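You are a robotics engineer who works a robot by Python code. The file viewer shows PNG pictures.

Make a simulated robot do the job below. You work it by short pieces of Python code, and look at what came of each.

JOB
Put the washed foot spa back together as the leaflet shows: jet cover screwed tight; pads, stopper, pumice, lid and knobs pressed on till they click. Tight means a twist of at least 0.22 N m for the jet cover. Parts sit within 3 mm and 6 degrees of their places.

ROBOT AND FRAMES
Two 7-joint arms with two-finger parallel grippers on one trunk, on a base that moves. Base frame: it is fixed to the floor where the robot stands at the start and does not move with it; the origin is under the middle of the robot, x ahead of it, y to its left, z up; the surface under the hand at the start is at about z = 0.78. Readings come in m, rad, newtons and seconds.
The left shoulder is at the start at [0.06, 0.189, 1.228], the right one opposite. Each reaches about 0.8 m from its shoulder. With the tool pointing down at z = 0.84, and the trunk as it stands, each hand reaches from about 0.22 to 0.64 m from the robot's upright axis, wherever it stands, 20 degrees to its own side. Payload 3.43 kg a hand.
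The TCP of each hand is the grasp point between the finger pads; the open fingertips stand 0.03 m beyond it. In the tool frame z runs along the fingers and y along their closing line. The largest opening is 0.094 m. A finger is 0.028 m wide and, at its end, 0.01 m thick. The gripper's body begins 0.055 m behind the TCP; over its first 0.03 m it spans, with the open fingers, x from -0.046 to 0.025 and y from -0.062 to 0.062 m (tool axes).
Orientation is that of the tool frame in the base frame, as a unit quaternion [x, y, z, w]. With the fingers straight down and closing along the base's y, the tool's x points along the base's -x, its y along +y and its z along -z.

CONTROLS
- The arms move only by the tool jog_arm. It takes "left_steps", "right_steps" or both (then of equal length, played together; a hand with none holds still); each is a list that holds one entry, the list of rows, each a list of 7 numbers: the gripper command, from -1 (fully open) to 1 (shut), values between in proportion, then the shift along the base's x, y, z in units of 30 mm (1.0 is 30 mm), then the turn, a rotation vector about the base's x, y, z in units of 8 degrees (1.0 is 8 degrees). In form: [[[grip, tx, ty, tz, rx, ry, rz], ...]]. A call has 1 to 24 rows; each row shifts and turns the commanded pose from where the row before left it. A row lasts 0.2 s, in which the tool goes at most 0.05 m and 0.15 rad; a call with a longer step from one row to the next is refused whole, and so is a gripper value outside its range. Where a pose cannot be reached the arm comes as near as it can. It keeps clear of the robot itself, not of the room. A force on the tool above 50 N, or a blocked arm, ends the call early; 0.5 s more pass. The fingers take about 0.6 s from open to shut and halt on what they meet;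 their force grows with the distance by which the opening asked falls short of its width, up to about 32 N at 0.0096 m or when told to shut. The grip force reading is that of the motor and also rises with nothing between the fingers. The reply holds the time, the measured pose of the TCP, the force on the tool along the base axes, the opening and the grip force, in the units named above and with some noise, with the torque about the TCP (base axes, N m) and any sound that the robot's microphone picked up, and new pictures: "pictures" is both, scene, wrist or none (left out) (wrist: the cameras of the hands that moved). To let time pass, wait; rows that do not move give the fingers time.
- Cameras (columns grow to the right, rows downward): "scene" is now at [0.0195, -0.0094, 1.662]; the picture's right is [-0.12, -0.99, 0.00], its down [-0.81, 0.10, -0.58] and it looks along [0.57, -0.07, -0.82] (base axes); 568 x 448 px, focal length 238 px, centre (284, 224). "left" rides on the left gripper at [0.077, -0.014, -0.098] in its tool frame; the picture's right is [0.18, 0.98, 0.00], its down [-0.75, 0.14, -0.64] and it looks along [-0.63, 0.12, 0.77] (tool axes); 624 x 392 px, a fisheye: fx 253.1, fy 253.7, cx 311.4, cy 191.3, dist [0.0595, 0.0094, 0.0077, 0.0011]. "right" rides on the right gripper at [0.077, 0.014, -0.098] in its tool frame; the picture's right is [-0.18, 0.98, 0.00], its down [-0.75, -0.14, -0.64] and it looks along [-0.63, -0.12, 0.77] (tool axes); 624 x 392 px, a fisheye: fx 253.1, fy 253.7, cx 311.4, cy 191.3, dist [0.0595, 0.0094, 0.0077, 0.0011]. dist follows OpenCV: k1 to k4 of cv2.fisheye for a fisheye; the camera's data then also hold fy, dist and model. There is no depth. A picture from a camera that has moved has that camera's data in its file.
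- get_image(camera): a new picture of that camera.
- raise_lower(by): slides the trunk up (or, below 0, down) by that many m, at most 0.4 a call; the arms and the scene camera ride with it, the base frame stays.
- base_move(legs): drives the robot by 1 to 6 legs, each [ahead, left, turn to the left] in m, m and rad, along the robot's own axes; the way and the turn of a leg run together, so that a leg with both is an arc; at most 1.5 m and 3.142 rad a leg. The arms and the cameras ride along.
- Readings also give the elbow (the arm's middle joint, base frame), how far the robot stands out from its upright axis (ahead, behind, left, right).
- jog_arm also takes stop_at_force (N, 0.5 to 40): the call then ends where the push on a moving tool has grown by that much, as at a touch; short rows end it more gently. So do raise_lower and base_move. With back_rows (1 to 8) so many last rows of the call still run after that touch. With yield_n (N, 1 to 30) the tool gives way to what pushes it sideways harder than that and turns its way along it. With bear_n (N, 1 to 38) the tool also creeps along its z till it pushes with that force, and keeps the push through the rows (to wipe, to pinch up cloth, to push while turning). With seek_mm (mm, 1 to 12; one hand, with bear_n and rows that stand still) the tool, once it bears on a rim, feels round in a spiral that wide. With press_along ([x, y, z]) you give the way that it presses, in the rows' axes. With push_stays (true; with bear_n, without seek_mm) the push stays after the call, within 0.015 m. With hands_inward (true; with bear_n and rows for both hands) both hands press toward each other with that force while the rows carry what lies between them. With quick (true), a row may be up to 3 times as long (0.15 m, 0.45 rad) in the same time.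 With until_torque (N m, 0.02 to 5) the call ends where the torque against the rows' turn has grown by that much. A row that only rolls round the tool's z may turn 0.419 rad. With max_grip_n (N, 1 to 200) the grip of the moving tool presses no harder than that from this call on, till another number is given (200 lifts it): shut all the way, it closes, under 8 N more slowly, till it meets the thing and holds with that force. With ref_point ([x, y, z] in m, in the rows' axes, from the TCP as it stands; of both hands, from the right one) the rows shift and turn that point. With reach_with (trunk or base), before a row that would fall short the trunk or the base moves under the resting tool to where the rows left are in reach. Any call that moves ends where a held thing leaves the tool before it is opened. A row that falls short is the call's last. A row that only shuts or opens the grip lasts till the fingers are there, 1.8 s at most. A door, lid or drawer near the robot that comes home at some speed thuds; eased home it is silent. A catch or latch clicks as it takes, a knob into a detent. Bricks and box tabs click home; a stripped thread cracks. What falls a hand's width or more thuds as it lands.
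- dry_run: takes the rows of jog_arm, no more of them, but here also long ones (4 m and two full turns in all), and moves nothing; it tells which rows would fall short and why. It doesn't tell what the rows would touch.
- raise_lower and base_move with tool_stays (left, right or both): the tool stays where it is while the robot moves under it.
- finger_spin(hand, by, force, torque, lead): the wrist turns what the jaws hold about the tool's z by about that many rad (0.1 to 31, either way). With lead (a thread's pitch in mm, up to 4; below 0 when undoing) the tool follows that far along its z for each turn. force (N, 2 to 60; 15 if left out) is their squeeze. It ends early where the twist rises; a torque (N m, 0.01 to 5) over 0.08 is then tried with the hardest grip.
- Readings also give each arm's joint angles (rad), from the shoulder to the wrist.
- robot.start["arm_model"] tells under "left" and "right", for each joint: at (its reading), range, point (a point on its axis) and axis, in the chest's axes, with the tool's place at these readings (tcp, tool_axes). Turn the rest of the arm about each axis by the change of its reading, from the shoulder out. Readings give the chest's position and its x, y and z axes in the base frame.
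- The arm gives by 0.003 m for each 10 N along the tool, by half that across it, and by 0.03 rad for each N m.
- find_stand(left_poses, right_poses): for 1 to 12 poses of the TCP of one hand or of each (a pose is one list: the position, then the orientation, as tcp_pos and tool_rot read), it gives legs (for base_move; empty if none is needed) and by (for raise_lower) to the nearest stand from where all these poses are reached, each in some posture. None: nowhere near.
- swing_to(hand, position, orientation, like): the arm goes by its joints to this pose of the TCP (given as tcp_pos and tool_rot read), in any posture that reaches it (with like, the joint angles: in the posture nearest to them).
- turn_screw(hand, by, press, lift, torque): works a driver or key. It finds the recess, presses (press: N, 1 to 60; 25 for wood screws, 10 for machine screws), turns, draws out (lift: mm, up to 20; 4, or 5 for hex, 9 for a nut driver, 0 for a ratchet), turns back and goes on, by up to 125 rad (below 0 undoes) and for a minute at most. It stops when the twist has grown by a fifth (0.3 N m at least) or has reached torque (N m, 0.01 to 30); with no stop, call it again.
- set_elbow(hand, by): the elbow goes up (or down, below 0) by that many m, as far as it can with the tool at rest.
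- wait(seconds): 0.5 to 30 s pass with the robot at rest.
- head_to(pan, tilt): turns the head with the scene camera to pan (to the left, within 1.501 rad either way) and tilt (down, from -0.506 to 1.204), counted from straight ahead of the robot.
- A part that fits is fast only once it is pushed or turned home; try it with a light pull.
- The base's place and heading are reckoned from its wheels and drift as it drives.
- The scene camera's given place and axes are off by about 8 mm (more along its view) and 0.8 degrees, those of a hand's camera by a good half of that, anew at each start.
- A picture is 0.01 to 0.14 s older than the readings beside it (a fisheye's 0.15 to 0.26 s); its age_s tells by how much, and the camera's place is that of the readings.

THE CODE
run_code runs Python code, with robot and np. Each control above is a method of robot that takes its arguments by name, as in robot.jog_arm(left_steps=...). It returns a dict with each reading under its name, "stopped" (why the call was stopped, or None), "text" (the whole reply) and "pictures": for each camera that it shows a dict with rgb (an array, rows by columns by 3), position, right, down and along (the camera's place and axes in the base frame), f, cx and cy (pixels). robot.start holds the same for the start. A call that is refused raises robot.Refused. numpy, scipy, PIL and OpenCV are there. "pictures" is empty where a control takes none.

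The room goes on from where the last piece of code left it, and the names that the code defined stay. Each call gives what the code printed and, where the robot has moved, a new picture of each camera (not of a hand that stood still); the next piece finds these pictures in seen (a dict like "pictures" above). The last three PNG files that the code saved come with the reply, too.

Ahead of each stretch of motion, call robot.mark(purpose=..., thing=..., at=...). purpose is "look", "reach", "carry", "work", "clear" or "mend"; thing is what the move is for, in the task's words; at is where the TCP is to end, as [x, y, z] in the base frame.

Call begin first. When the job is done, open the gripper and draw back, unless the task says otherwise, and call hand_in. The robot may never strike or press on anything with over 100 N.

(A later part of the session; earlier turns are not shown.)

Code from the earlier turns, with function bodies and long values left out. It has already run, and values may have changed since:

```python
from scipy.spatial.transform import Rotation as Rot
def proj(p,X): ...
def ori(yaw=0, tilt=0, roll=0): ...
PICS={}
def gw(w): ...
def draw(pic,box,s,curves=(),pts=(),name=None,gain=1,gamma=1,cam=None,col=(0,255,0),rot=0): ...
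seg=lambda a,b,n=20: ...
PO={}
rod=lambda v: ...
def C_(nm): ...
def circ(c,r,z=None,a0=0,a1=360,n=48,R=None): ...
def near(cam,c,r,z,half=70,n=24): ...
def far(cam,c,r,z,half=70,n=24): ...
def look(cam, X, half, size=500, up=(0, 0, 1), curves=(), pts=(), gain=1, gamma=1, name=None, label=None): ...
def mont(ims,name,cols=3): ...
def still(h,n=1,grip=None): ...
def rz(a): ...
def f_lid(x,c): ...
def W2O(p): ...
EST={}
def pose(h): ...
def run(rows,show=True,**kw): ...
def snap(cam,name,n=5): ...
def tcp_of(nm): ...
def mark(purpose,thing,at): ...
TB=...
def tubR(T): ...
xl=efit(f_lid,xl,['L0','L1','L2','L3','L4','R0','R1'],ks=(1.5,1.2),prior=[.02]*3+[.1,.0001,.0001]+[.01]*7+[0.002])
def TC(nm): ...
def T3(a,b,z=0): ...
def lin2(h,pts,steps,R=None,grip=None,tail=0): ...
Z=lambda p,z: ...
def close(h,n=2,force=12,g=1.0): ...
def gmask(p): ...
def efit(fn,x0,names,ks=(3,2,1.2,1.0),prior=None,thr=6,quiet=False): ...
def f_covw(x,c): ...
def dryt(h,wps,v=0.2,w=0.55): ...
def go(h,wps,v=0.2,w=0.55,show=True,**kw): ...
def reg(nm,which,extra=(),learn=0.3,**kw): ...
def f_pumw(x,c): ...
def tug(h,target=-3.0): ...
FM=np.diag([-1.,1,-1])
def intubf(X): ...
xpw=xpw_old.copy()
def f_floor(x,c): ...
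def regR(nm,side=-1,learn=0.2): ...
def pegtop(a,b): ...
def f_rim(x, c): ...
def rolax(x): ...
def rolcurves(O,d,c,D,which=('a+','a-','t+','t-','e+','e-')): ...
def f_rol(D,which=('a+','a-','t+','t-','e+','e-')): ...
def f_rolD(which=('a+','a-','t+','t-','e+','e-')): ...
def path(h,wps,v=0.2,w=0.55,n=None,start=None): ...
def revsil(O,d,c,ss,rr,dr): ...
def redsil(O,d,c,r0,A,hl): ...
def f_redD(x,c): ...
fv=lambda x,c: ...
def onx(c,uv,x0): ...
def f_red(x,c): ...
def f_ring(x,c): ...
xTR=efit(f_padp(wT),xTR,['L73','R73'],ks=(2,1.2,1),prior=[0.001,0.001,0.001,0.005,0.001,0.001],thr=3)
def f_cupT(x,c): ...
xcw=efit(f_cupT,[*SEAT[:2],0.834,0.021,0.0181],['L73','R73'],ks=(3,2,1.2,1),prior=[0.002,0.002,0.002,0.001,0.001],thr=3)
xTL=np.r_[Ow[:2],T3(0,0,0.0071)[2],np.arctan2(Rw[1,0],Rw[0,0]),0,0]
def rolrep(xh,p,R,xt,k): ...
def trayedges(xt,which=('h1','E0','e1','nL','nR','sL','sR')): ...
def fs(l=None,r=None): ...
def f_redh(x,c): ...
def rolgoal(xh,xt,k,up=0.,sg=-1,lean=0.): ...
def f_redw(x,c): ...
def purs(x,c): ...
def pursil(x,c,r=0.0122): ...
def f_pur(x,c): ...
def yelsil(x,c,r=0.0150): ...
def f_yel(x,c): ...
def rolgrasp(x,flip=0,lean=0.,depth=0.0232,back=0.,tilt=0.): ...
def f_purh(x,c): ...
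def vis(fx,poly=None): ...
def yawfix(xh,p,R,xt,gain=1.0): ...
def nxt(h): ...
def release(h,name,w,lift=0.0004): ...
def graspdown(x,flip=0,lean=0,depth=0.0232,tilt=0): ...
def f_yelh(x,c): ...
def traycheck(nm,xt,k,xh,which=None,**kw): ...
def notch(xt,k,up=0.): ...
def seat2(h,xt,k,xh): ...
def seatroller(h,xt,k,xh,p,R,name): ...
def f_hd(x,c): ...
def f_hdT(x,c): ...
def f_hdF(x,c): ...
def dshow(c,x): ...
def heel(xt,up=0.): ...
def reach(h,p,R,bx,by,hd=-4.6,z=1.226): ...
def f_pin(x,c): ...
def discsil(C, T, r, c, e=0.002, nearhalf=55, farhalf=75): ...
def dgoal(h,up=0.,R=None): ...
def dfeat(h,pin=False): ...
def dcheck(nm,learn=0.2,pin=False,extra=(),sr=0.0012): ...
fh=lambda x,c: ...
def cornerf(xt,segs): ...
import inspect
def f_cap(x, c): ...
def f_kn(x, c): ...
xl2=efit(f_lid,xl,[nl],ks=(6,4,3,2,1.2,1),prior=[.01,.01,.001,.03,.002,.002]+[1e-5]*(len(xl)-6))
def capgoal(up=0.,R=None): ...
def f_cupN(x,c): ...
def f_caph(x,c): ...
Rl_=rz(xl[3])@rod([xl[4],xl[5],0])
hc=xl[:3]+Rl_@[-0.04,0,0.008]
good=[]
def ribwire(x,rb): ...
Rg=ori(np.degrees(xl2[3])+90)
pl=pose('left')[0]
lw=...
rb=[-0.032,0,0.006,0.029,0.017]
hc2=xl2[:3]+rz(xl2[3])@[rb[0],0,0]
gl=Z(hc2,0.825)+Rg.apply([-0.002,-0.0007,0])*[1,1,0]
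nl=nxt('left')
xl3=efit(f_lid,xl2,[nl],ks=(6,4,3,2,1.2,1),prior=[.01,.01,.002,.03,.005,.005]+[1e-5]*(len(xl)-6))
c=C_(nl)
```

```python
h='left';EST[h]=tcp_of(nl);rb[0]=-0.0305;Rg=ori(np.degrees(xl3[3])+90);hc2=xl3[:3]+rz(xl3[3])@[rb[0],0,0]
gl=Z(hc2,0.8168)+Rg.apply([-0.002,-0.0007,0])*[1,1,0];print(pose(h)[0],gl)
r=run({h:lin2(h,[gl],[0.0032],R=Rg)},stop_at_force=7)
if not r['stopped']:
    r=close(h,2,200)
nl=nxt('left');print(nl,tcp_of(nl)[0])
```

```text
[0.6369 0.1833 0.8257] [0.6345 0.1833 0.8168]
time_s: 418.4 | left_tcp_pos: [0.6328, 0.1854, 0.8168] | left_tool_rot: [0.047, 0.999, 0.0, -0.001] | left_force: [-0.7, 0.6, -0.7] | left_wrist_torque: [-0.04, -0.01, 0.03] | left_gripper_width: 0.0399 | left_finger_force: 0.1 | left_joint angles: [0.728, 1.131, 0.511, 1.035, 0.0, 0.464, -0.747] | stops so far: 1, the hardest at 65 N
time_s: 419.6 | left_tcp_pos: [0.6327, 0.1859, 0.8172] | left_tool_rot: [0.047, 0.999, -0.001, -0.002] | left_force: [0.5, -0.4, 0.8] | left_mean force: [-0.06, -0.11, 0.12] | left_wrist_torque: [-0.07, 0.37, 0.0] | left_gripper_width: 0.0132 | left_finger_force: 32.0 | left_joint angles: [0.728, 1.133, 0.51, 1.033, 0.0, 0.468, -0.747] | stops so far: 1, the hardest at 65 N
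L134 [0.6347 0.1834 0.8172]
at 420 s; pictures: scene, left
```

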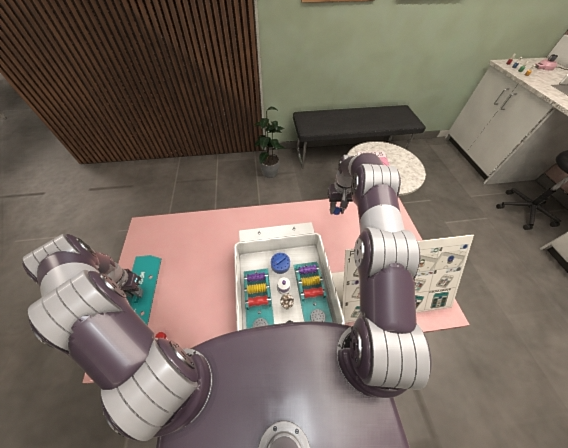

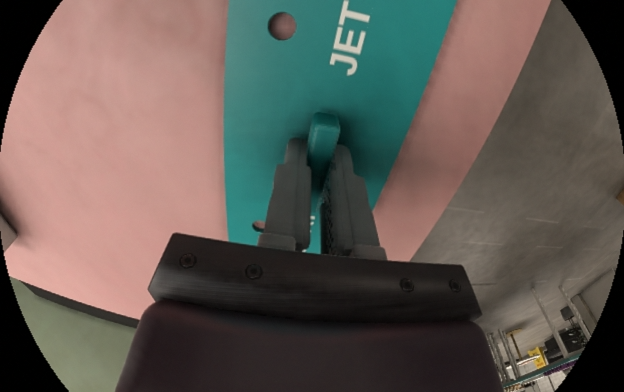

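```python
def w2t(x,p,R):
    # lid params world -> flipped tool frame
    Rw=rz(x[3])@rod([x[4],x[5],0]);M=FM@R.inv().as_matrix();Rt=M@Rw;o=M@(x[:3]-p)
    a=np.arctan2(Rt[1,0],Rt[0,0]);rv=Rot.from_matrix(rz(-a)@Rt).as_rotvec();return np.r_[o,a+rv[2],rv[:2],x[6:]]
def t2w(x,p,R):
    Rt=rz(x[3])@rod([x[4],x[5],0]);M=R.as_matrix()@FM;Rw=M@Rt;o=M@x[:3]+p
    a=np.arctan2(Rw[1,0],Rw[0,0]);rv=Rot.from_matrix(rz(-a)@Rw).as_rotvec();return np.r_[o,a+rv[2],rv[:2],x[6:]]
p,R=tcp_of(nl);xlh=w2t(xl3,p,R);print(xlh[:3],np.degrees(xlh[3:6]))
xlh=efit(f_lid,xlh,[TC(nl)],ks=(4,3,2,1.2,1),prior=[.003,.003,.0005,.02,.003,.003]+[1e-5]*(len(xl)-6));print(np.degrees(xlh[3:6]))
draw(PICS[nl],(150,0,500,270),3,f_lid(xlh,TC(nl)),cam=TC(nl),name='a.png')
print({k:round(float(v),4) for k,v in TB.items()})
def lidgoal(xlh,up=0.,level=True):
    Rw=rz(TB['yaw'] if 'yaw' in TB else np.radians(-4.0));Rt=rz(xlh[3])@(rod([xlh[4],xlh[5],0]) if level else np.eye(3))
    M=Rw@Rt.T;R=Rot.from_matrix(M@FM);o=T3(TB['ka'],0,TB['kz']-TB['zf']+0.0035+up);return o-M@xlh[:3],R
```

```text
[-0.0019 -0.0299 -0.0364] [-89.7903   0.1802   0.5316]
fit [-0.0021 -0.0293 -0.0363 -1.5717  0.0021  0.0089  0.0697  0.0267 -0.0796 -0.0203  0.1684  0.1486  0.0066  0.0032] n 41 of 160 mad px 0.19
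[-90.052    0.1213   0.5075]
{'x': 0.6366, 'y': -0.3627, 'yaw': -0.0699, 'zf': 0.7942, 'jro': 0.0342, 'jri': 0.0294, 'jh': 0.0063, 'sa': -0.095, 'sro': 0.0269, 'sri': 0.0226, 'sh': 0.0074, 'pa': -0.1647, 'pr': 0.0129, 'ph': 0.0397, 'ppr': 0.0039, 'pph': 0.0468, 'da': -0.2343, 'dro': 0.0171, 'dri': 0.0101, 'dh': 0.0099, 'shr': 0.0029, 'shh': 0.0222, 'ga': -0.0229, 'gb': -0.1748, 'gy': 0.1, 'gr': 0.0048, 'gh': 0.0106, 'ka': 0.1079, 'ky': 0.0702, 'kz': 0.8778, 'kr': 0.0059, 'kh': 0.004, 'kpr': 0.0027, 'kph': 0.0144, 'rx': 0.0, 'ry': -0.0}
at 420 s; pictures: a.png
```

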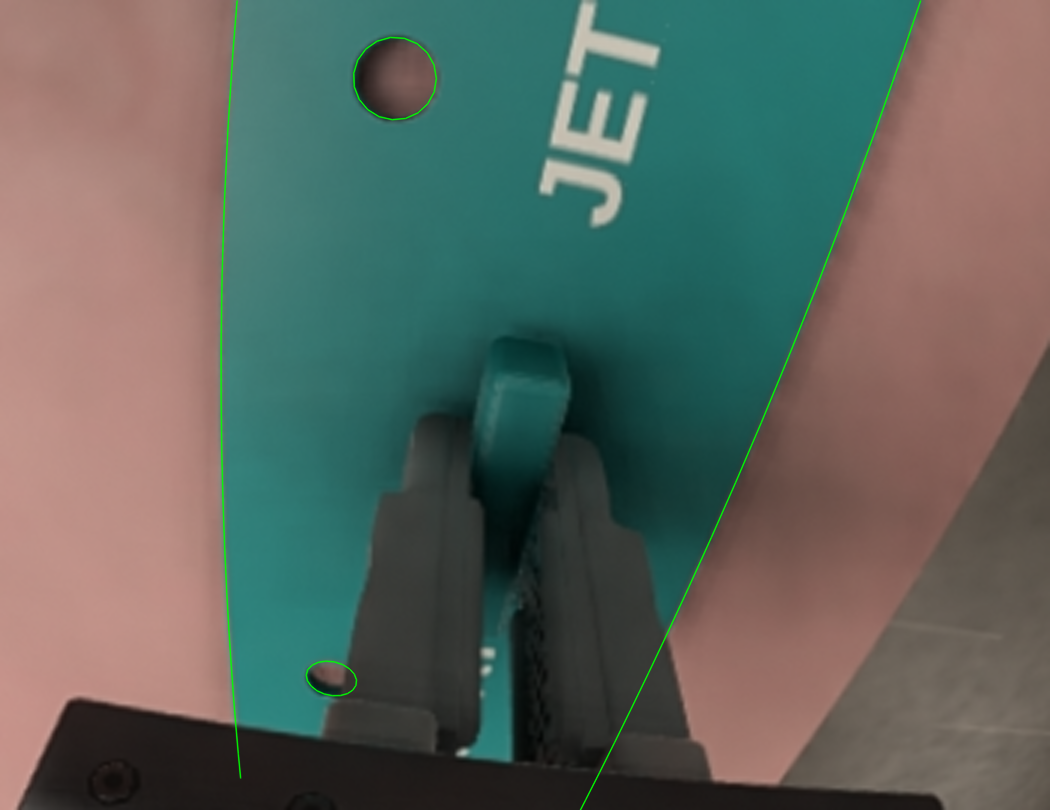

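```python
g,RG=lidgoal(xlh,0.0144+0.008,level=False);print(g,RG.apply([1,0,0]))
pl=pose('left')[0]
lw=[(Z(pl,0.86),Rg,None,0.12),(np.array([0.645,0.12,0.955]),ori(3),None),(np.array([0.70,-0.27,0.965]),ori(80),None),(Z(g,0.96),RG,None),(g,RG,None,0.06)]
rows=np.array(path('left',lw,0.18,0.45));P_=pl+np.cumsum(rows[:,1:4],0)*0.03
print(np.c_[P_,np.cumsum(rows[:,6])*8].round(3));t=dryt('left',lw,0.18,0.45);print(t[:300])
if 'every row' in t:
    mark('carry','lid (teal) onto the tub over the knob pins',lidgoal(xlh,0,False)[0])
    r=go('left',lw,0.18,0.45)
    nl=nxt('left');nr=nxt('right');snap('scene','S136');print(nl,nr)
```

```text
[ 0.7151 -0.3662  0.94  ] [-0.0689 -0.9976  0.    ]
[[ 0.635  0.183  0.823  0.028]
 [ 0.635  0.183  0.84   0.134]
 [ 0.636  0.177  0.865  1.094]
 [ 0.638  0.161  0.893  3.267]
 [ 0.641  0.142  0.922  5.949]
 [ 0.645  0.121  0.945  9.101]
 [ 0.648  0.098  0.955 13.359]
 [ 0.652  0.073  0.956 18.358]
 [ 0.655  0.047  0.957 23.377]
 [ 0.659  0.022  0.958 28.395]
 [ 0.662 -0.004  0.958 33.413]
 [ 0.666 -0.029  0.959 38.432]
 [ 0.67  -0.055  0.959 43.45 ]
 [ 0.673 -0.08   0.96  48.469]
 [ 0.677 -0.105  0.961 53.487]
 [ 0.68  -0.131  0.961 58.505]
 [ 0.684 -0.156  0.962 63.524]
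 [ 0.688 -0.182  0.963 68.542]
 [ 0.691 -0.207  0.963 73.561]
 [ 0.695 -0.232  0.964 78.579]
 [ 0.698 -0.259  0.964 83.372]
 [ 0.703 -0.289  0.964 86.935]
 [ 0.708 -0.323  0.962 89.297]
 [ 0.713 -0.352  0.959 91.144]
 [ 0.715 -0.365  0.951 91.982]
 [ 0.715 -0.366  0.943 92.033]
 [ 0.715 -0.366  0.94  92.033]]
every row is in reach
time_s: 426.8 | left_tcp_pos: [0.7186, -0.3635, 0.9418] | left_tool_rot: [-0.689, 0.725, 0.0, 0.003] | left_force: [-0.6, 0.4, -1.9] | left_wrist_torque: [0.01, -0.01, 0.02] | left_gripper_width: 0.0132 | left_finger_force: 32.2 | left_joint angles: [-0.478, 1.035, 0.333, 0.949, -0.009, 0.82, 2.08] | stops so far: 1, the hardest at 65 N
L135 R136
at 427 s; pictures: scene, left
```

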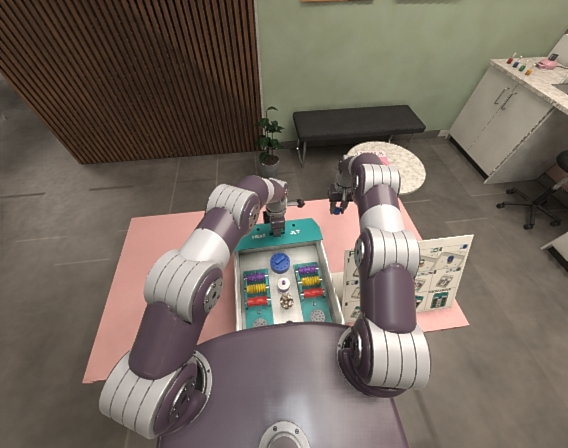

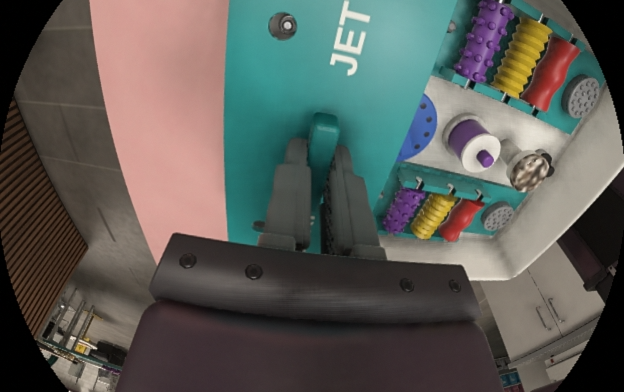

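```python
xlh=efit(f_lid,xlh,[TC(nl)],ks=(2,1.2,1),prior=[.002,.002,.0005,.02,.003,.003]+[1e-5]*(len(xl)-6));print(np.degrees(xlh[3:6]))
PO.pop(nl,None);p,R=tcp_of(nl);print(p);xlw=t2w(xlh,p,R);print(intubf(xlw[:3]),np.degrees(xlw[3:6]),np.degrees(TB['yaw']))
c=C_(nl);cr=C_(nr)
def pinwire(sg,c):
    q=T3(TB['ka'],sg*TB['ky'],0);return [circ(q,TB['kr'],TB['kz']),circ(q,TB['kr'],TB['kz']+TB['kh']),circ(q,TB['kpr'],TB['kz']+TB['kph'])]
i1=draw(PICS[nl],(255,0,315,55),10,pinwire(-1,c)+f_lid(xlw,c)[6:],cam=c);i0=draw(PICS[nl],(255,0,315,55),10,[],cam=c)
mont([i0,i1],'a.png',2)
draw(PICS[nr],(360,0,624,110),6,pinwire(-1,cr)+f_lid(xlw,cr),cam=cr,name='b.png')
draw(PICS[nl],(360,0,624,300),4,f_ring(0,c)+f_pumw(xpw,c)+f_covw(0,c)+trayedges(xTR)(0,c)+trayedges(xTL)(0,c),cam=c,name='c.png');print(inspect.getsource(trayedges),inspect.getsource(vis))
```

```text
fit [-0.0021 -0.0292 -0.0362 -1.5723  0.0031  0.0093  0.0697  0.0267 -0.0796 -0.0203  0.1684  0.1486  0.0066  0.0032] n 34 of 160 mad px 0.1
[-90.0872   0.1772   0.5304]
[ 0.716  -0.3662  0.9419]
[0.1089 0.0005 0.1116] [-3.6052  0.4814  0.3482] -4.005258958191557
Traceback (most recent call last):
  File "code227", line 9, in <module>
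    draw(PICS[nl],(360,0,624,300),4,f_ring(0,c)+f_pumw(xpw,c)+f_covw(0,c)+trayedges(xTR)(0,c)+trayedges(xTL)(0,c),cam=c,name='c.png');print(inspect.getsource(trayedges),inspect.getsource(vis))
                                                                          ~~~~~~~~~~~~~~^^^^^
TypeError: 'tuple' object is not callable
at 427 s; pictures: a.png, b.png
```

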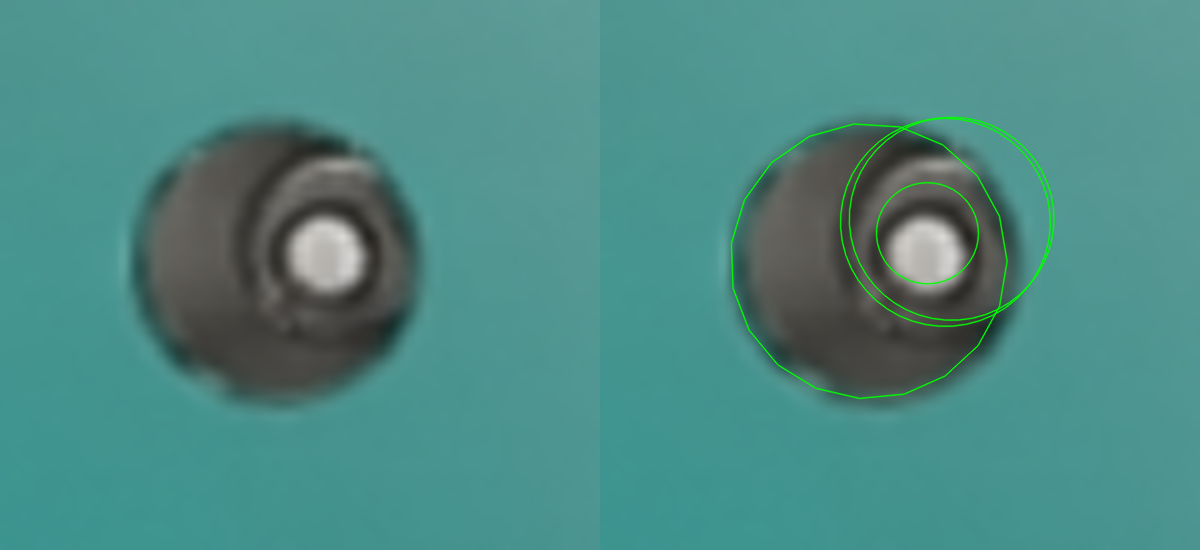

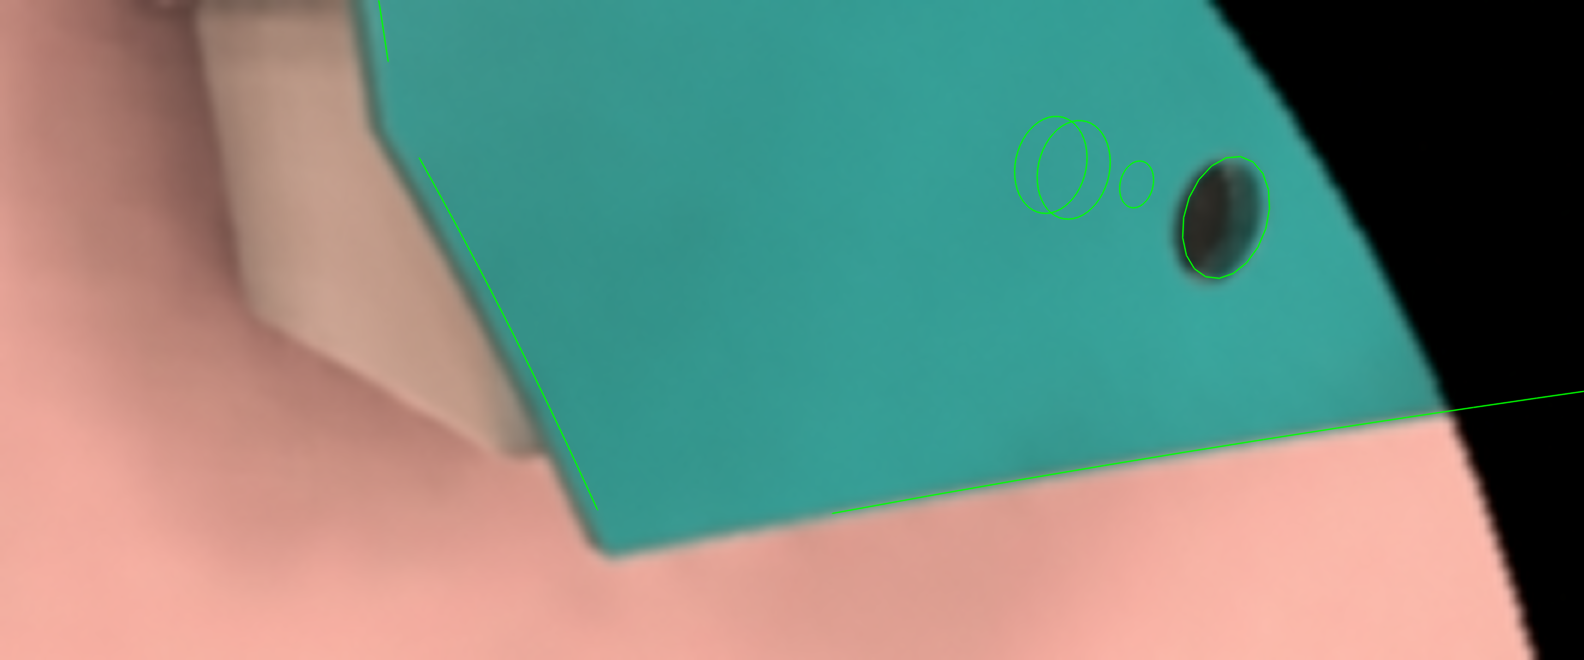

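```python
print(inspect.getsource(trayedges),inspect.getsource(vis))
ims=[]
for n in ['L129','L131','L132','R130','R125']:
    c=C_(n)
    for sg in(1,-1):
        X=T3(TB['ka'],sg*TB['ky'],TB['kz']-TB['zf']+0.006);uv=proj(c,X[None])[0]
        if 0<uv[0]<624 and 0<uv[1]<392: ims.append(look(c,X,0.018,300,curves=pinwire(sg,c),label=n+('L' if sg>0 else 'R')))
mont(ims,'a.png',4)
c=C_(nl);fR=trayedges(xTR);fL=trayedges(xTL)
xcapw=np.r_[xcw[:2],xcw[2]+0.0048,0.0224,xcw[2]+0.0182,0.0067,0.0043]
draw(PICS[nl],(360,0,624,300),4,f_ring(0,c)+f_pumw(xpw,c)+f_covw(0,c)+fR[0](fR[1],c)+fL[0](fL[1],c)+f_cap(xcapw,c),cam=c,name='c.png')
```

```text
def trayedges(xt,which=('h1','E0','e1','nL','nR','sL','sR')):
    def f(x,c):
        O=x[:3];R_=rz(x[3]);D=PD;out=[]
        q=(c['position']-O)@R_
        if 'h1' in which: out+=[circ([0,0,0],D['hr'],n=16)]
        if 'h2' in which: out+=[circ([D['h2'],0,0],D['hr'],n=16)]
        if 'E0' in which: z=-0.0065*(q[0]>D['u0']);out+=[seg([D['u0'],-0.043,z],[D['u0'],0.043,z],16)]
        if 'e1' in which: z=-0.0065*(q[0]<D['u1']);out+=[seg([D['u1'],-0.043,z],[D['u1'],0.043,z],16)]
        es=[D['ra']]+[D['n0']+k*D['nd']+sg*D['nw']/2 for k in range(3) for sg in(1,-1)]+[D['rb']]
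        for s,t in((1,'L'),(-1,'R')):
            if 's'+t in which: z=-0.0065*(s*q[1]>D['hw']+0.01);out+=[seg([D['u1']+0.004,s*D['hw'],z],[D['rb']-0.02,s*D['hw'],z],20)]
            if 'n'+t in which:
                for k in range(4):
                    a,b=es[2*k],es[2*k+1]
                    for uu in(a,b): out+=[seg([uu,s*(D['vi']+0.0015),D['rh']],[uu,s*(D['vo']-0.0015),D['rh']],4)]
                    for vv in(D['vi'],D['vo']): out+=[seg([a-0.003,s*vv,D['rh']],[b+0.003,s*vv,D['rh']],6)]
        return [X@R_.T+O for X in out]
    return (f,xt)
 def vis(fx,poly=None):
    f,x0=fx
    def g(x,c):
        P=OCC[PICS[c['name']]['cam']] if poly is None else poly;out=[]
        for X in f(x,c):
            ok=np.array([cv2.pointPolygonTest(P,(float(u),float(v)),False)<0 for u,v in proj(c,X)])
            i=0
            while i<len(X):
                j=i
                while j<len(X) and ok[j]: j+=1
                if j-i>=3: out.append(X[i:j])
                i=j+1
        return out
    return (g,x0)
at 427 s; pictures: a.png, c.png
```

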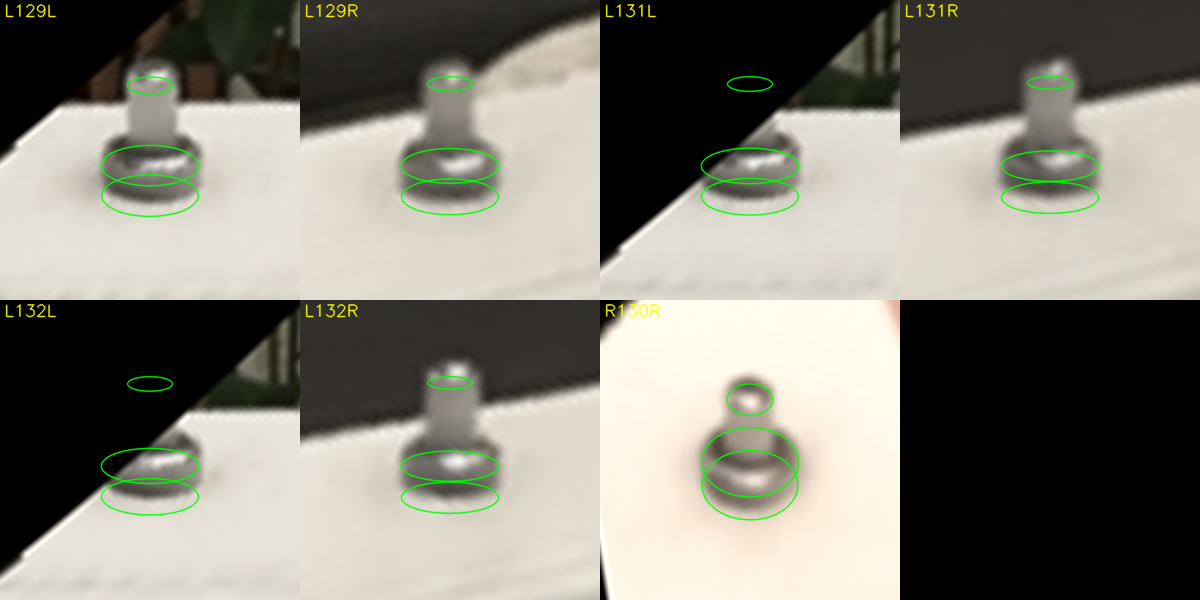

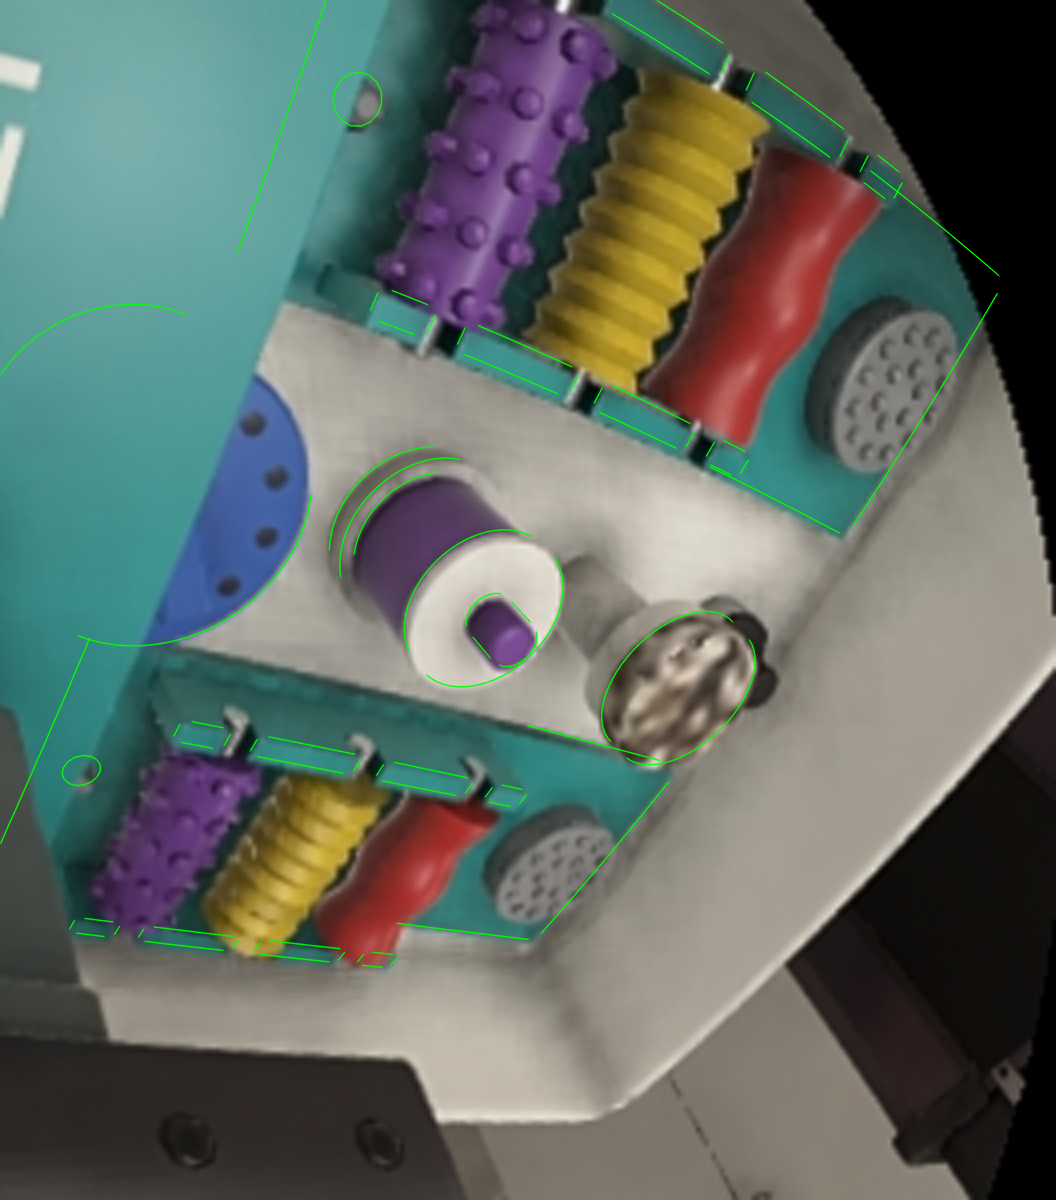

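```python
def f_pinTop(x,c):
    q=T3(TB['ka'],x[0]*TB['ky'],0);return [circ(q,x[1],TB['kz']+TB['kph']+0.001,n=20)]
f_capO=lambda x,c:[far(c,x,x[3],x[2],88,24),near(c,x,x[3],x[2]-x[6],75,24)]
for sg in [(0.002,0.004),(0.002,0.008)]:
    PO.pop(nl,None)
    p,R=reg(nl,[],extra=[(f_pinTop,[-1,0.0021]),(f_pinTop,[-1,0.0021]),(f_ring,None),(f_pumw,xpw),(f_capO,xcapw),trayedges(xTR,('sL',)),trayedges(xTL,('sR',))],learn=0,sig=sg,ks=(3,2,1.2,1))
    xlw=t2w(xlh,p,R);Rw=rz(xlw[3])@rod([xlw[4],xlw[5],0])
    print('lid origin in tub',intubf(xlw[:3])-[TB['ka'],0,0],'yaw err',np.degrees(xlw[3]-TB['yaw']),'tilt',np.degrees(xlw[4:6]))
    for s in(1,-1): print(s,((intubf(xlw[:3]+Rw@[0,s*0.0697,0])-[TB['ka'],s*TB['ky'],TB['kz']-TB['zf']])*1000).round(1))
c=C_(nl);i1=draw(PICS[nl],(255,0,315,55),10,pinwire(-1,c)+f_lid(xlw,c)[6:],cam=c)
i2=draw(PICS[nl],(235,205,295,260),10,pinwire(1,c)+f_lid(xlw,c)[6:],cam=c);mont([i1,i2],'a.png',2)
```

```text
L135 n 236 / 260 mad 0.3 tcp [ 0.7162 -0.3672  0.942 ] po mm,mrad [ 0.3 -1.   0.2 -0.1  0.3  1.2]
lid origin in tub [ 0.0012 -0.0005  0.1117] yaw err 0.469018862432508 tilt [0.4756 0.3628]
1 [ 0.6 -1.  28.7]
-1 [ 1.8 -0.1 27.6]
L135 n 236 / 260 mad 0.29 tcp [ 0.7162 -0.3672  0.942 ] po mm,mrad [ 0.4 -1.   0.1  0.   0.6  1.4]
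lid origin in tub [ 0.0012 -0.0005  0.1116] yaw err 0.48185422763426644 tilt [0.4822 0.3841]
1 [ 0.6 -1.  28.7]
-1 [ 1.8 -0.  27.5]
at 427 s; pictures: a.png
```

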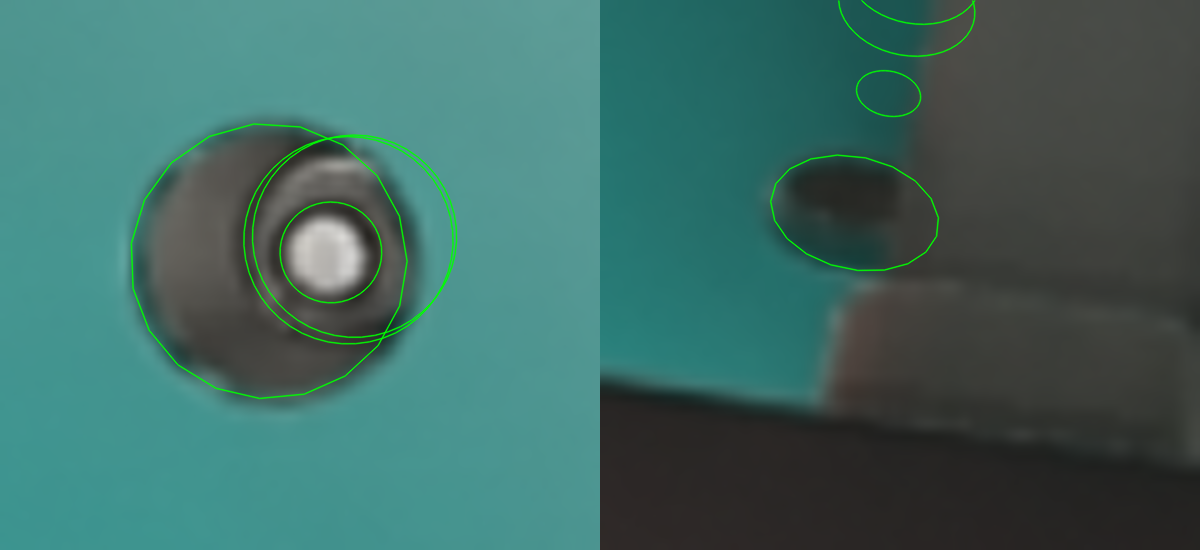

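```python
h='left';g,RG=lidgoal(xlh,0.008,level=True);p,R=pose(h);print(p,g,np.degrees((RG*R.inv()).as_rotvec()))
r=run({h:lin2(h,[Z(g,p[2]-0.007),g],[0.0035,0.004],R=RG)},stop_at_force=7)
nl=nxt('left');nr=nxt('right')
def lidrep(nl,pin_l=False):
    global xlh
    xlh=efit(f_lid,xlh,[TC(nl)],ks=(1.5,1),prior=[.001,.001,.0003,.01,.002,.002]+[1e-5]*(len(xl)-6),quiet=True)
    PO.pop(nl,None)
    p,R=reg(nl,[],extra=[(f_pinTop,[-1,0.0021]),(f_pinTop,[-1,0.0021]),(f_ring,None),(f_pumw,xpw),(f_capO,xcapw),trayedges(xTR,('sL',)),trayedges(xTL,('sR',))],learn=0,sig=(0.002,0.004),ks=(3,2,1.2,1))
    xlw=t2w(xlh,p,R);Rw=rz(xlw[3])@rod([xlw[4],xlw[5],0])
    print('yaw err',np.degrees(xlw[3]-TB['yaw']).round(2),'tilt',np.degrees(xlw[4:6]).round(2))
    for s in(1,-1): print(s,((intubf(xlw[:3]+Rw@[0,s*0.0697,0])-[TB['ka'],s*TB['ky'],TB['kz']-TB['zf']])*1000).round(1))
    c=C_(nl);ims=[]
    for bx,s in(((255,0,315,55),-1),((235,200,295,255),1)):
        ims+=[draw(PICS[nl],bx,8,[],cam=c),draw(PICS[nl],bx,8,pinwire(s,c)+f_lid(xlw,c)[6:],cam=c)]
    mont(ims,'a.png',2);return xlw
xlw=lidrep(nl)
cr=C_(nr);_=draw(PICS[nr],(360,0,624,110),6,pinwire(-1,cr)+f_lid(xlw,cr),cam=cr,name='b.png')
```

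```text
[ 0.7162 -0.3672  0.942 ] [ 0.7148 -0.366   0.9252] [-0.5064 -0.3516 -0.4818]
time_s: 428.5 | left_tcp_pos: [0.7183, -0.3605, 0.9251] | left_tool_rot: [-0.686, 0.727, -0.003, 0.003] | left_force: [-0.1, 0.6, -1.5] | left_wrist_torque: [0.02, 0.03, 0.0] | left_gripper_width: 0.0132 | left_finger_force: 31.8 | left_joint angles: [-0.473, 1.063, 0.346, 0.942, -0.003, 0.778, 2.063] | stops so far: 1, the hardest at 65 N
L137 n 232 / 260 mad 0.25 tcp [ 0.7151 -0.3644  0.9234] po mm,mrad [ 0.9 -0.3 -1.3  0.   7.7 -1.4]
yaw err -0.16 tilt [0.17 0.51]
1 [-0.   1.6  9.6]
-1 [-0.4  2.5  9.2]
at 429 s; pictures: scene, left, a.png, b.png
```

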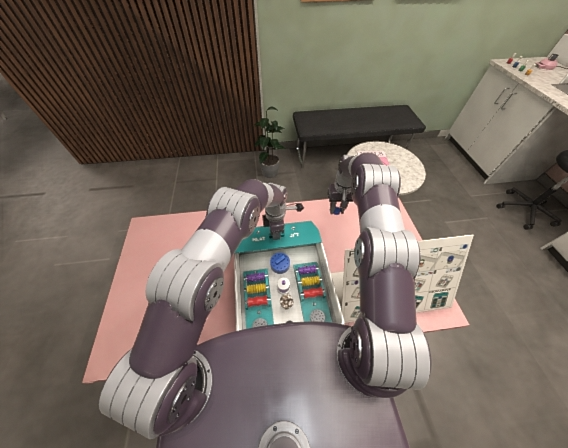

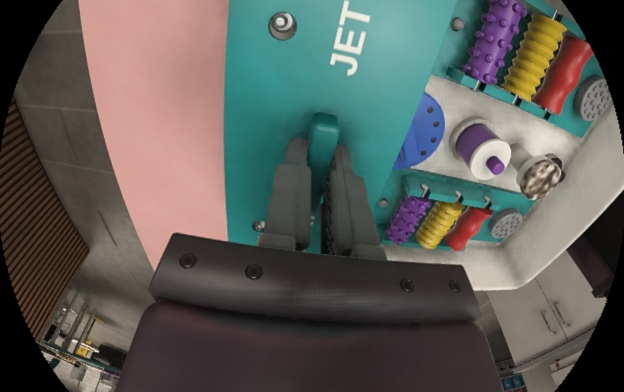

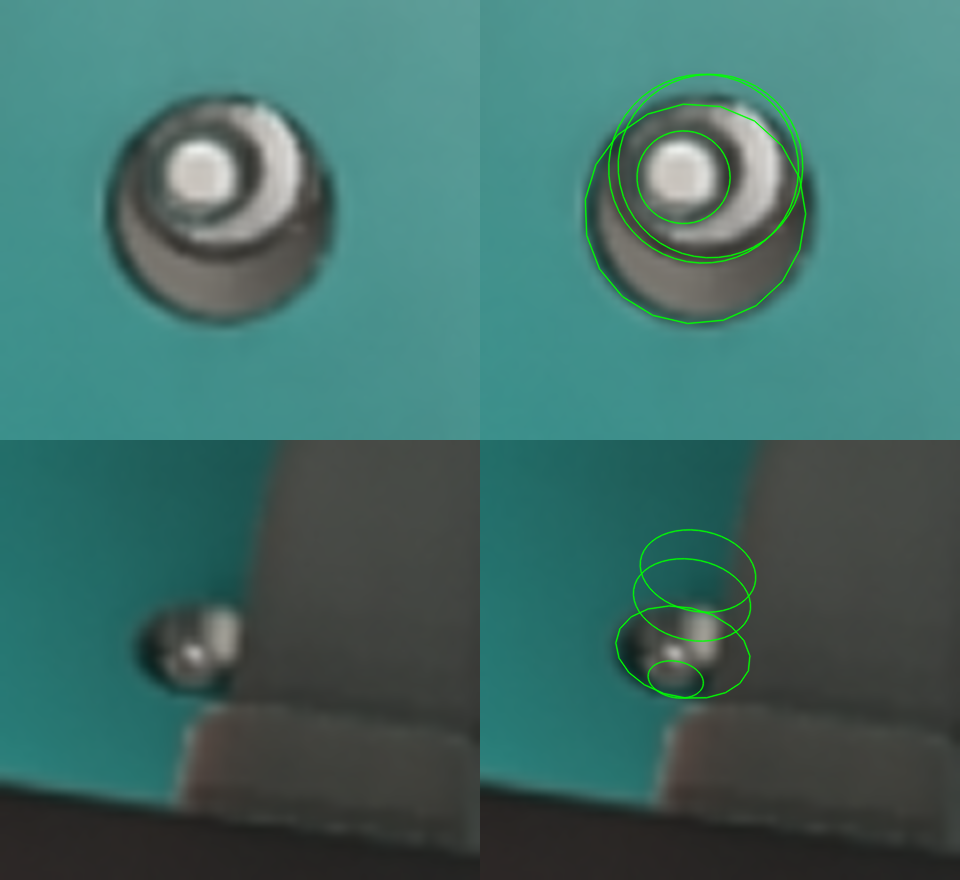

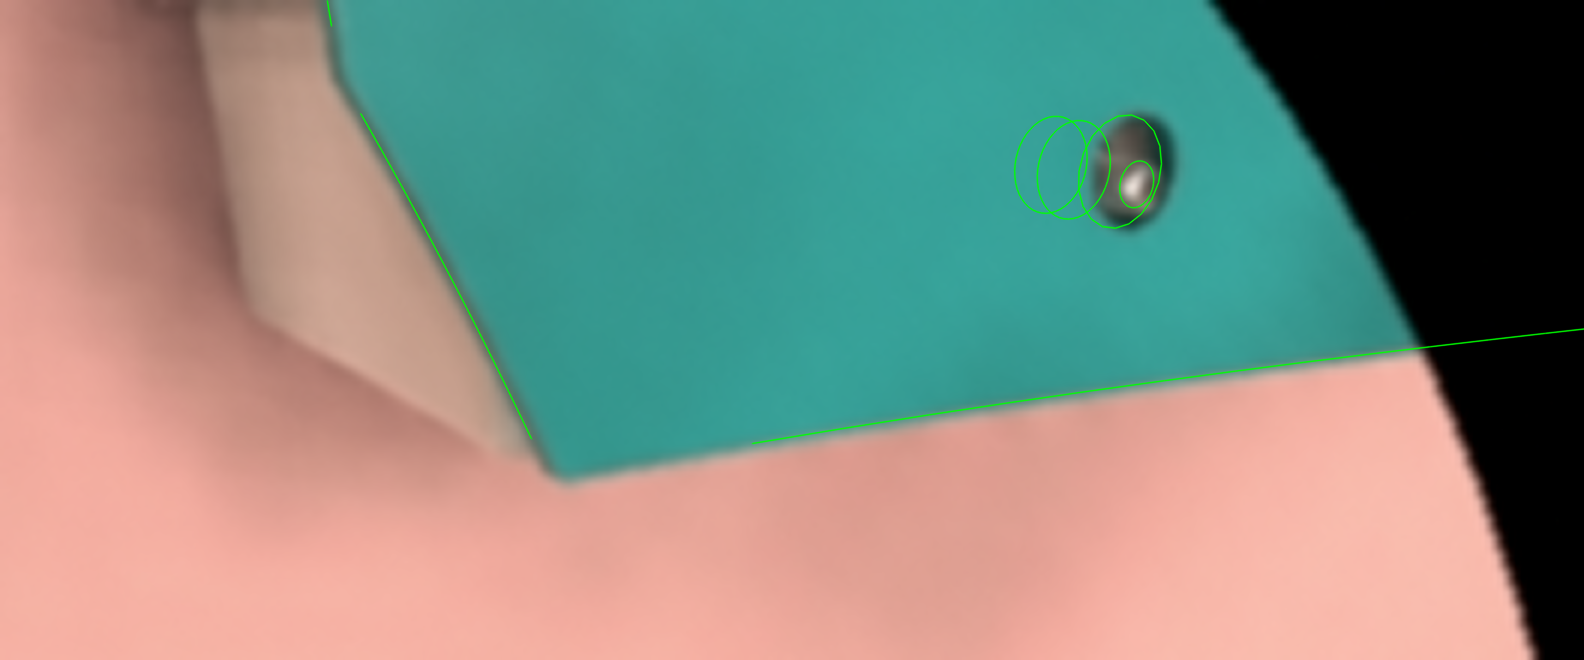

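```python
h='left';p,R=pose(h);d=tubR(TB)@[0.0003,-0.0022,0]
r=run({h:lin2(h,[p+d+[0,0,-0.0005],p+d+[0,0,-0.010]],[0.0012,0.0015],R=Rot.from_euler('z',0.1,degrees=True)*R,tail=2)},stop_at_force=8)
nl=nxt('left');nr=nxt('right');xlw=lidrep(nl)
cr=C_(nr);_=draw(PICS[nr],(360,0,624,110),6,pinwire(-1,cr)+f_lid(xlw,cr),cam=cr,name='b.png')
```

```text
time_s: 430.9 | left_tcp_pos: [0.7205, -0.3632, 0.9187] | left_tool_rot: [-0.686, 0.727, -0.003, 0.0] | left_force: [-0.8, -0.7, 1.2] | left_wrist_torque: [0.41, -0.01, 0.05] | left_gripper_width: 0.0132 | left_finger_force: 31.9 | left_joint angles: [-0.475, 1.093, 0.335, 0.918, 0.002, 0.791, 2.063] | stops so far: 1, the hardest at 65 N | stopped in row 10 (left hand): the force on the tool changed by as much as was asked; the commanded pose now lies on the row's line, as far along as the tool got
STOPPED stopped in row 10 (left hand): the force on the tool changed by as much as was asked; the commanded pose now lies on the row's line, as far along as the tool got
L139 n 230 / 260 mad 0.27 tcp [ 0.7166 -0.3669  0.9184] po mm,mrad [ 0.9  0.2 -0.4 -0.   5.8  2.2]
yaw err 0.13 tilt [0.04 0.65]
1 [ 1.2 -1.   4.4]
-1 [ 1.6 -0.   4.4]
at 431 s; pictures: scene, left, a.png, b.png
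```

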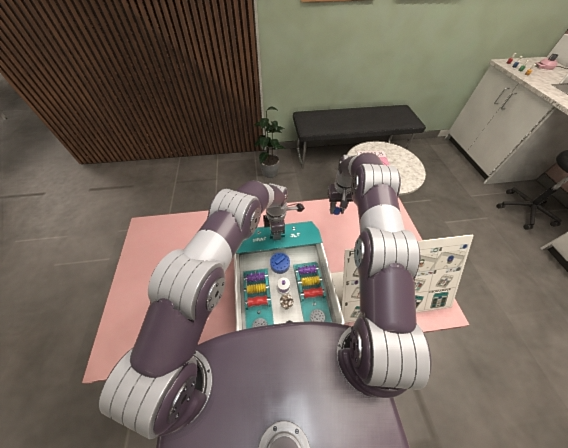

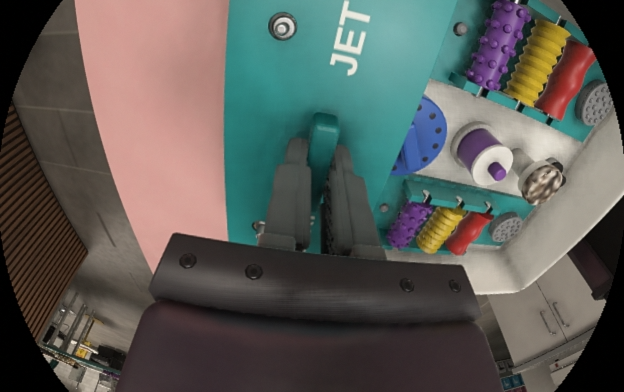

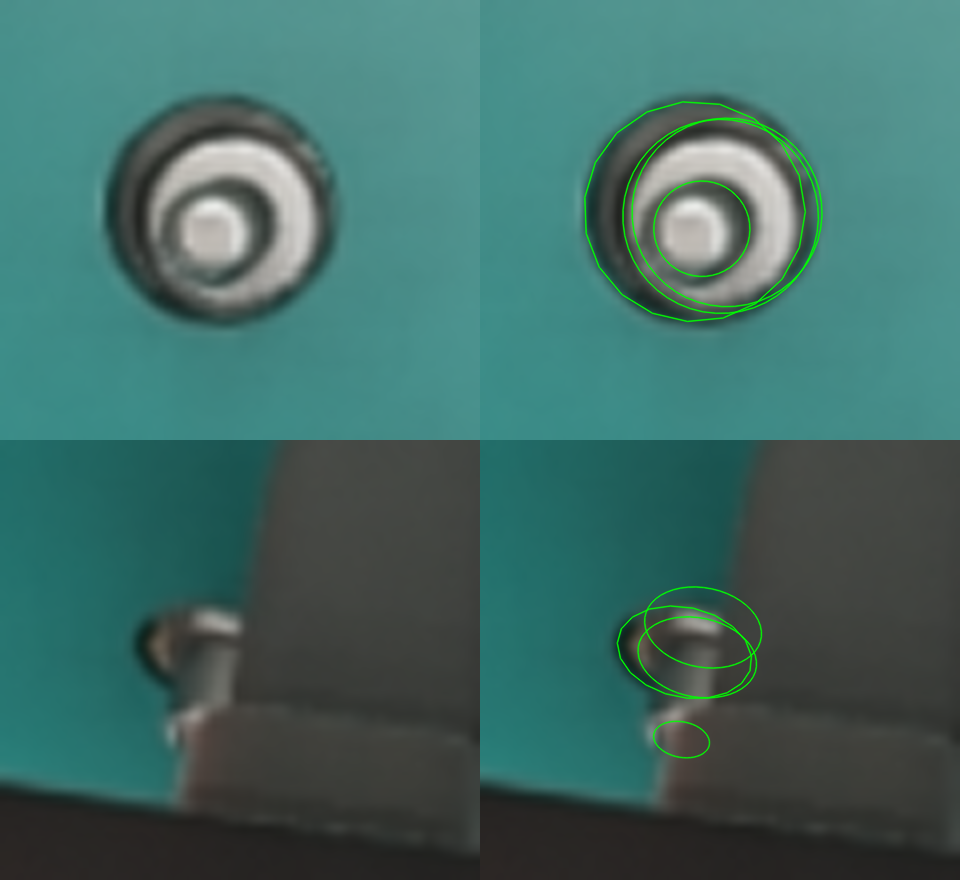

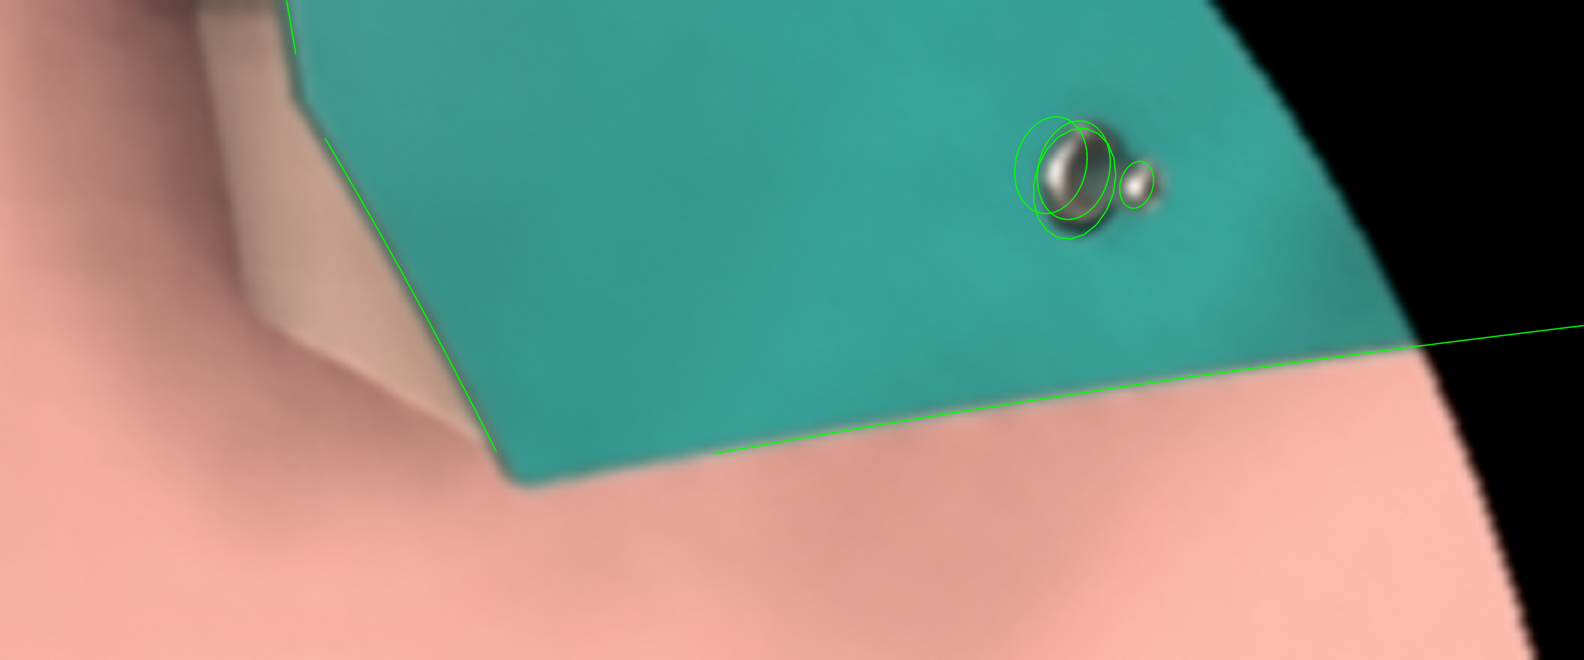

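```python
h='left';p,R=pose(h)
mark('work','lid (teal)',Z(p,p[2]-0.002))
r=run({h:lin2(h,[p+[-0.0006,0.0002,-0.007]],[0.0014],tail=3)},stop_at_force=24)
nl=nxt('left');nr=nxt('right');xlw=lidrep(nl)
cr=C_(nr);_=draw(PICS[nr],(360,0,624,110),6,pinwire(-1,cr)+f_lid(xlw,cr),cam=cr,name='b.png')
```

```text
time_s: 432.9 | left_tcp_pos: [0.7204, -0.3633, 0.9187] | left_tool_rot: [-0.686, 0.727, -0.003, 0.002] | left_force: [-1.3, 2.3, 16.2] | left_mean force: [-0.56, 1.55, 15.41] | left_wrist_torque: [-0.21, 0.04, -0.05] | left_gripper_width: 0.0132 | left_finger_force: 32.4 | left_joint angles: [-0.475, 1.101, 0.328, 0.908, 0.0, 0.796, 2.065] | stops so far: 1, the hardest at 65 N
L141 n 231 / 260 mad 0.27 tcp [ 0.7165 -0.3672  0.9179] po mm,mrad [ 0.9 -0.  -0.9 -0.1  8.6  0.4]
yaw err -0.02 tilt [0.15 0.71]
1 [ 1.2 -1.3  4.1]
-1 [ 1.2 -0.3  3.8]
at 433 s; pictures: scene, a.png, b.png
```

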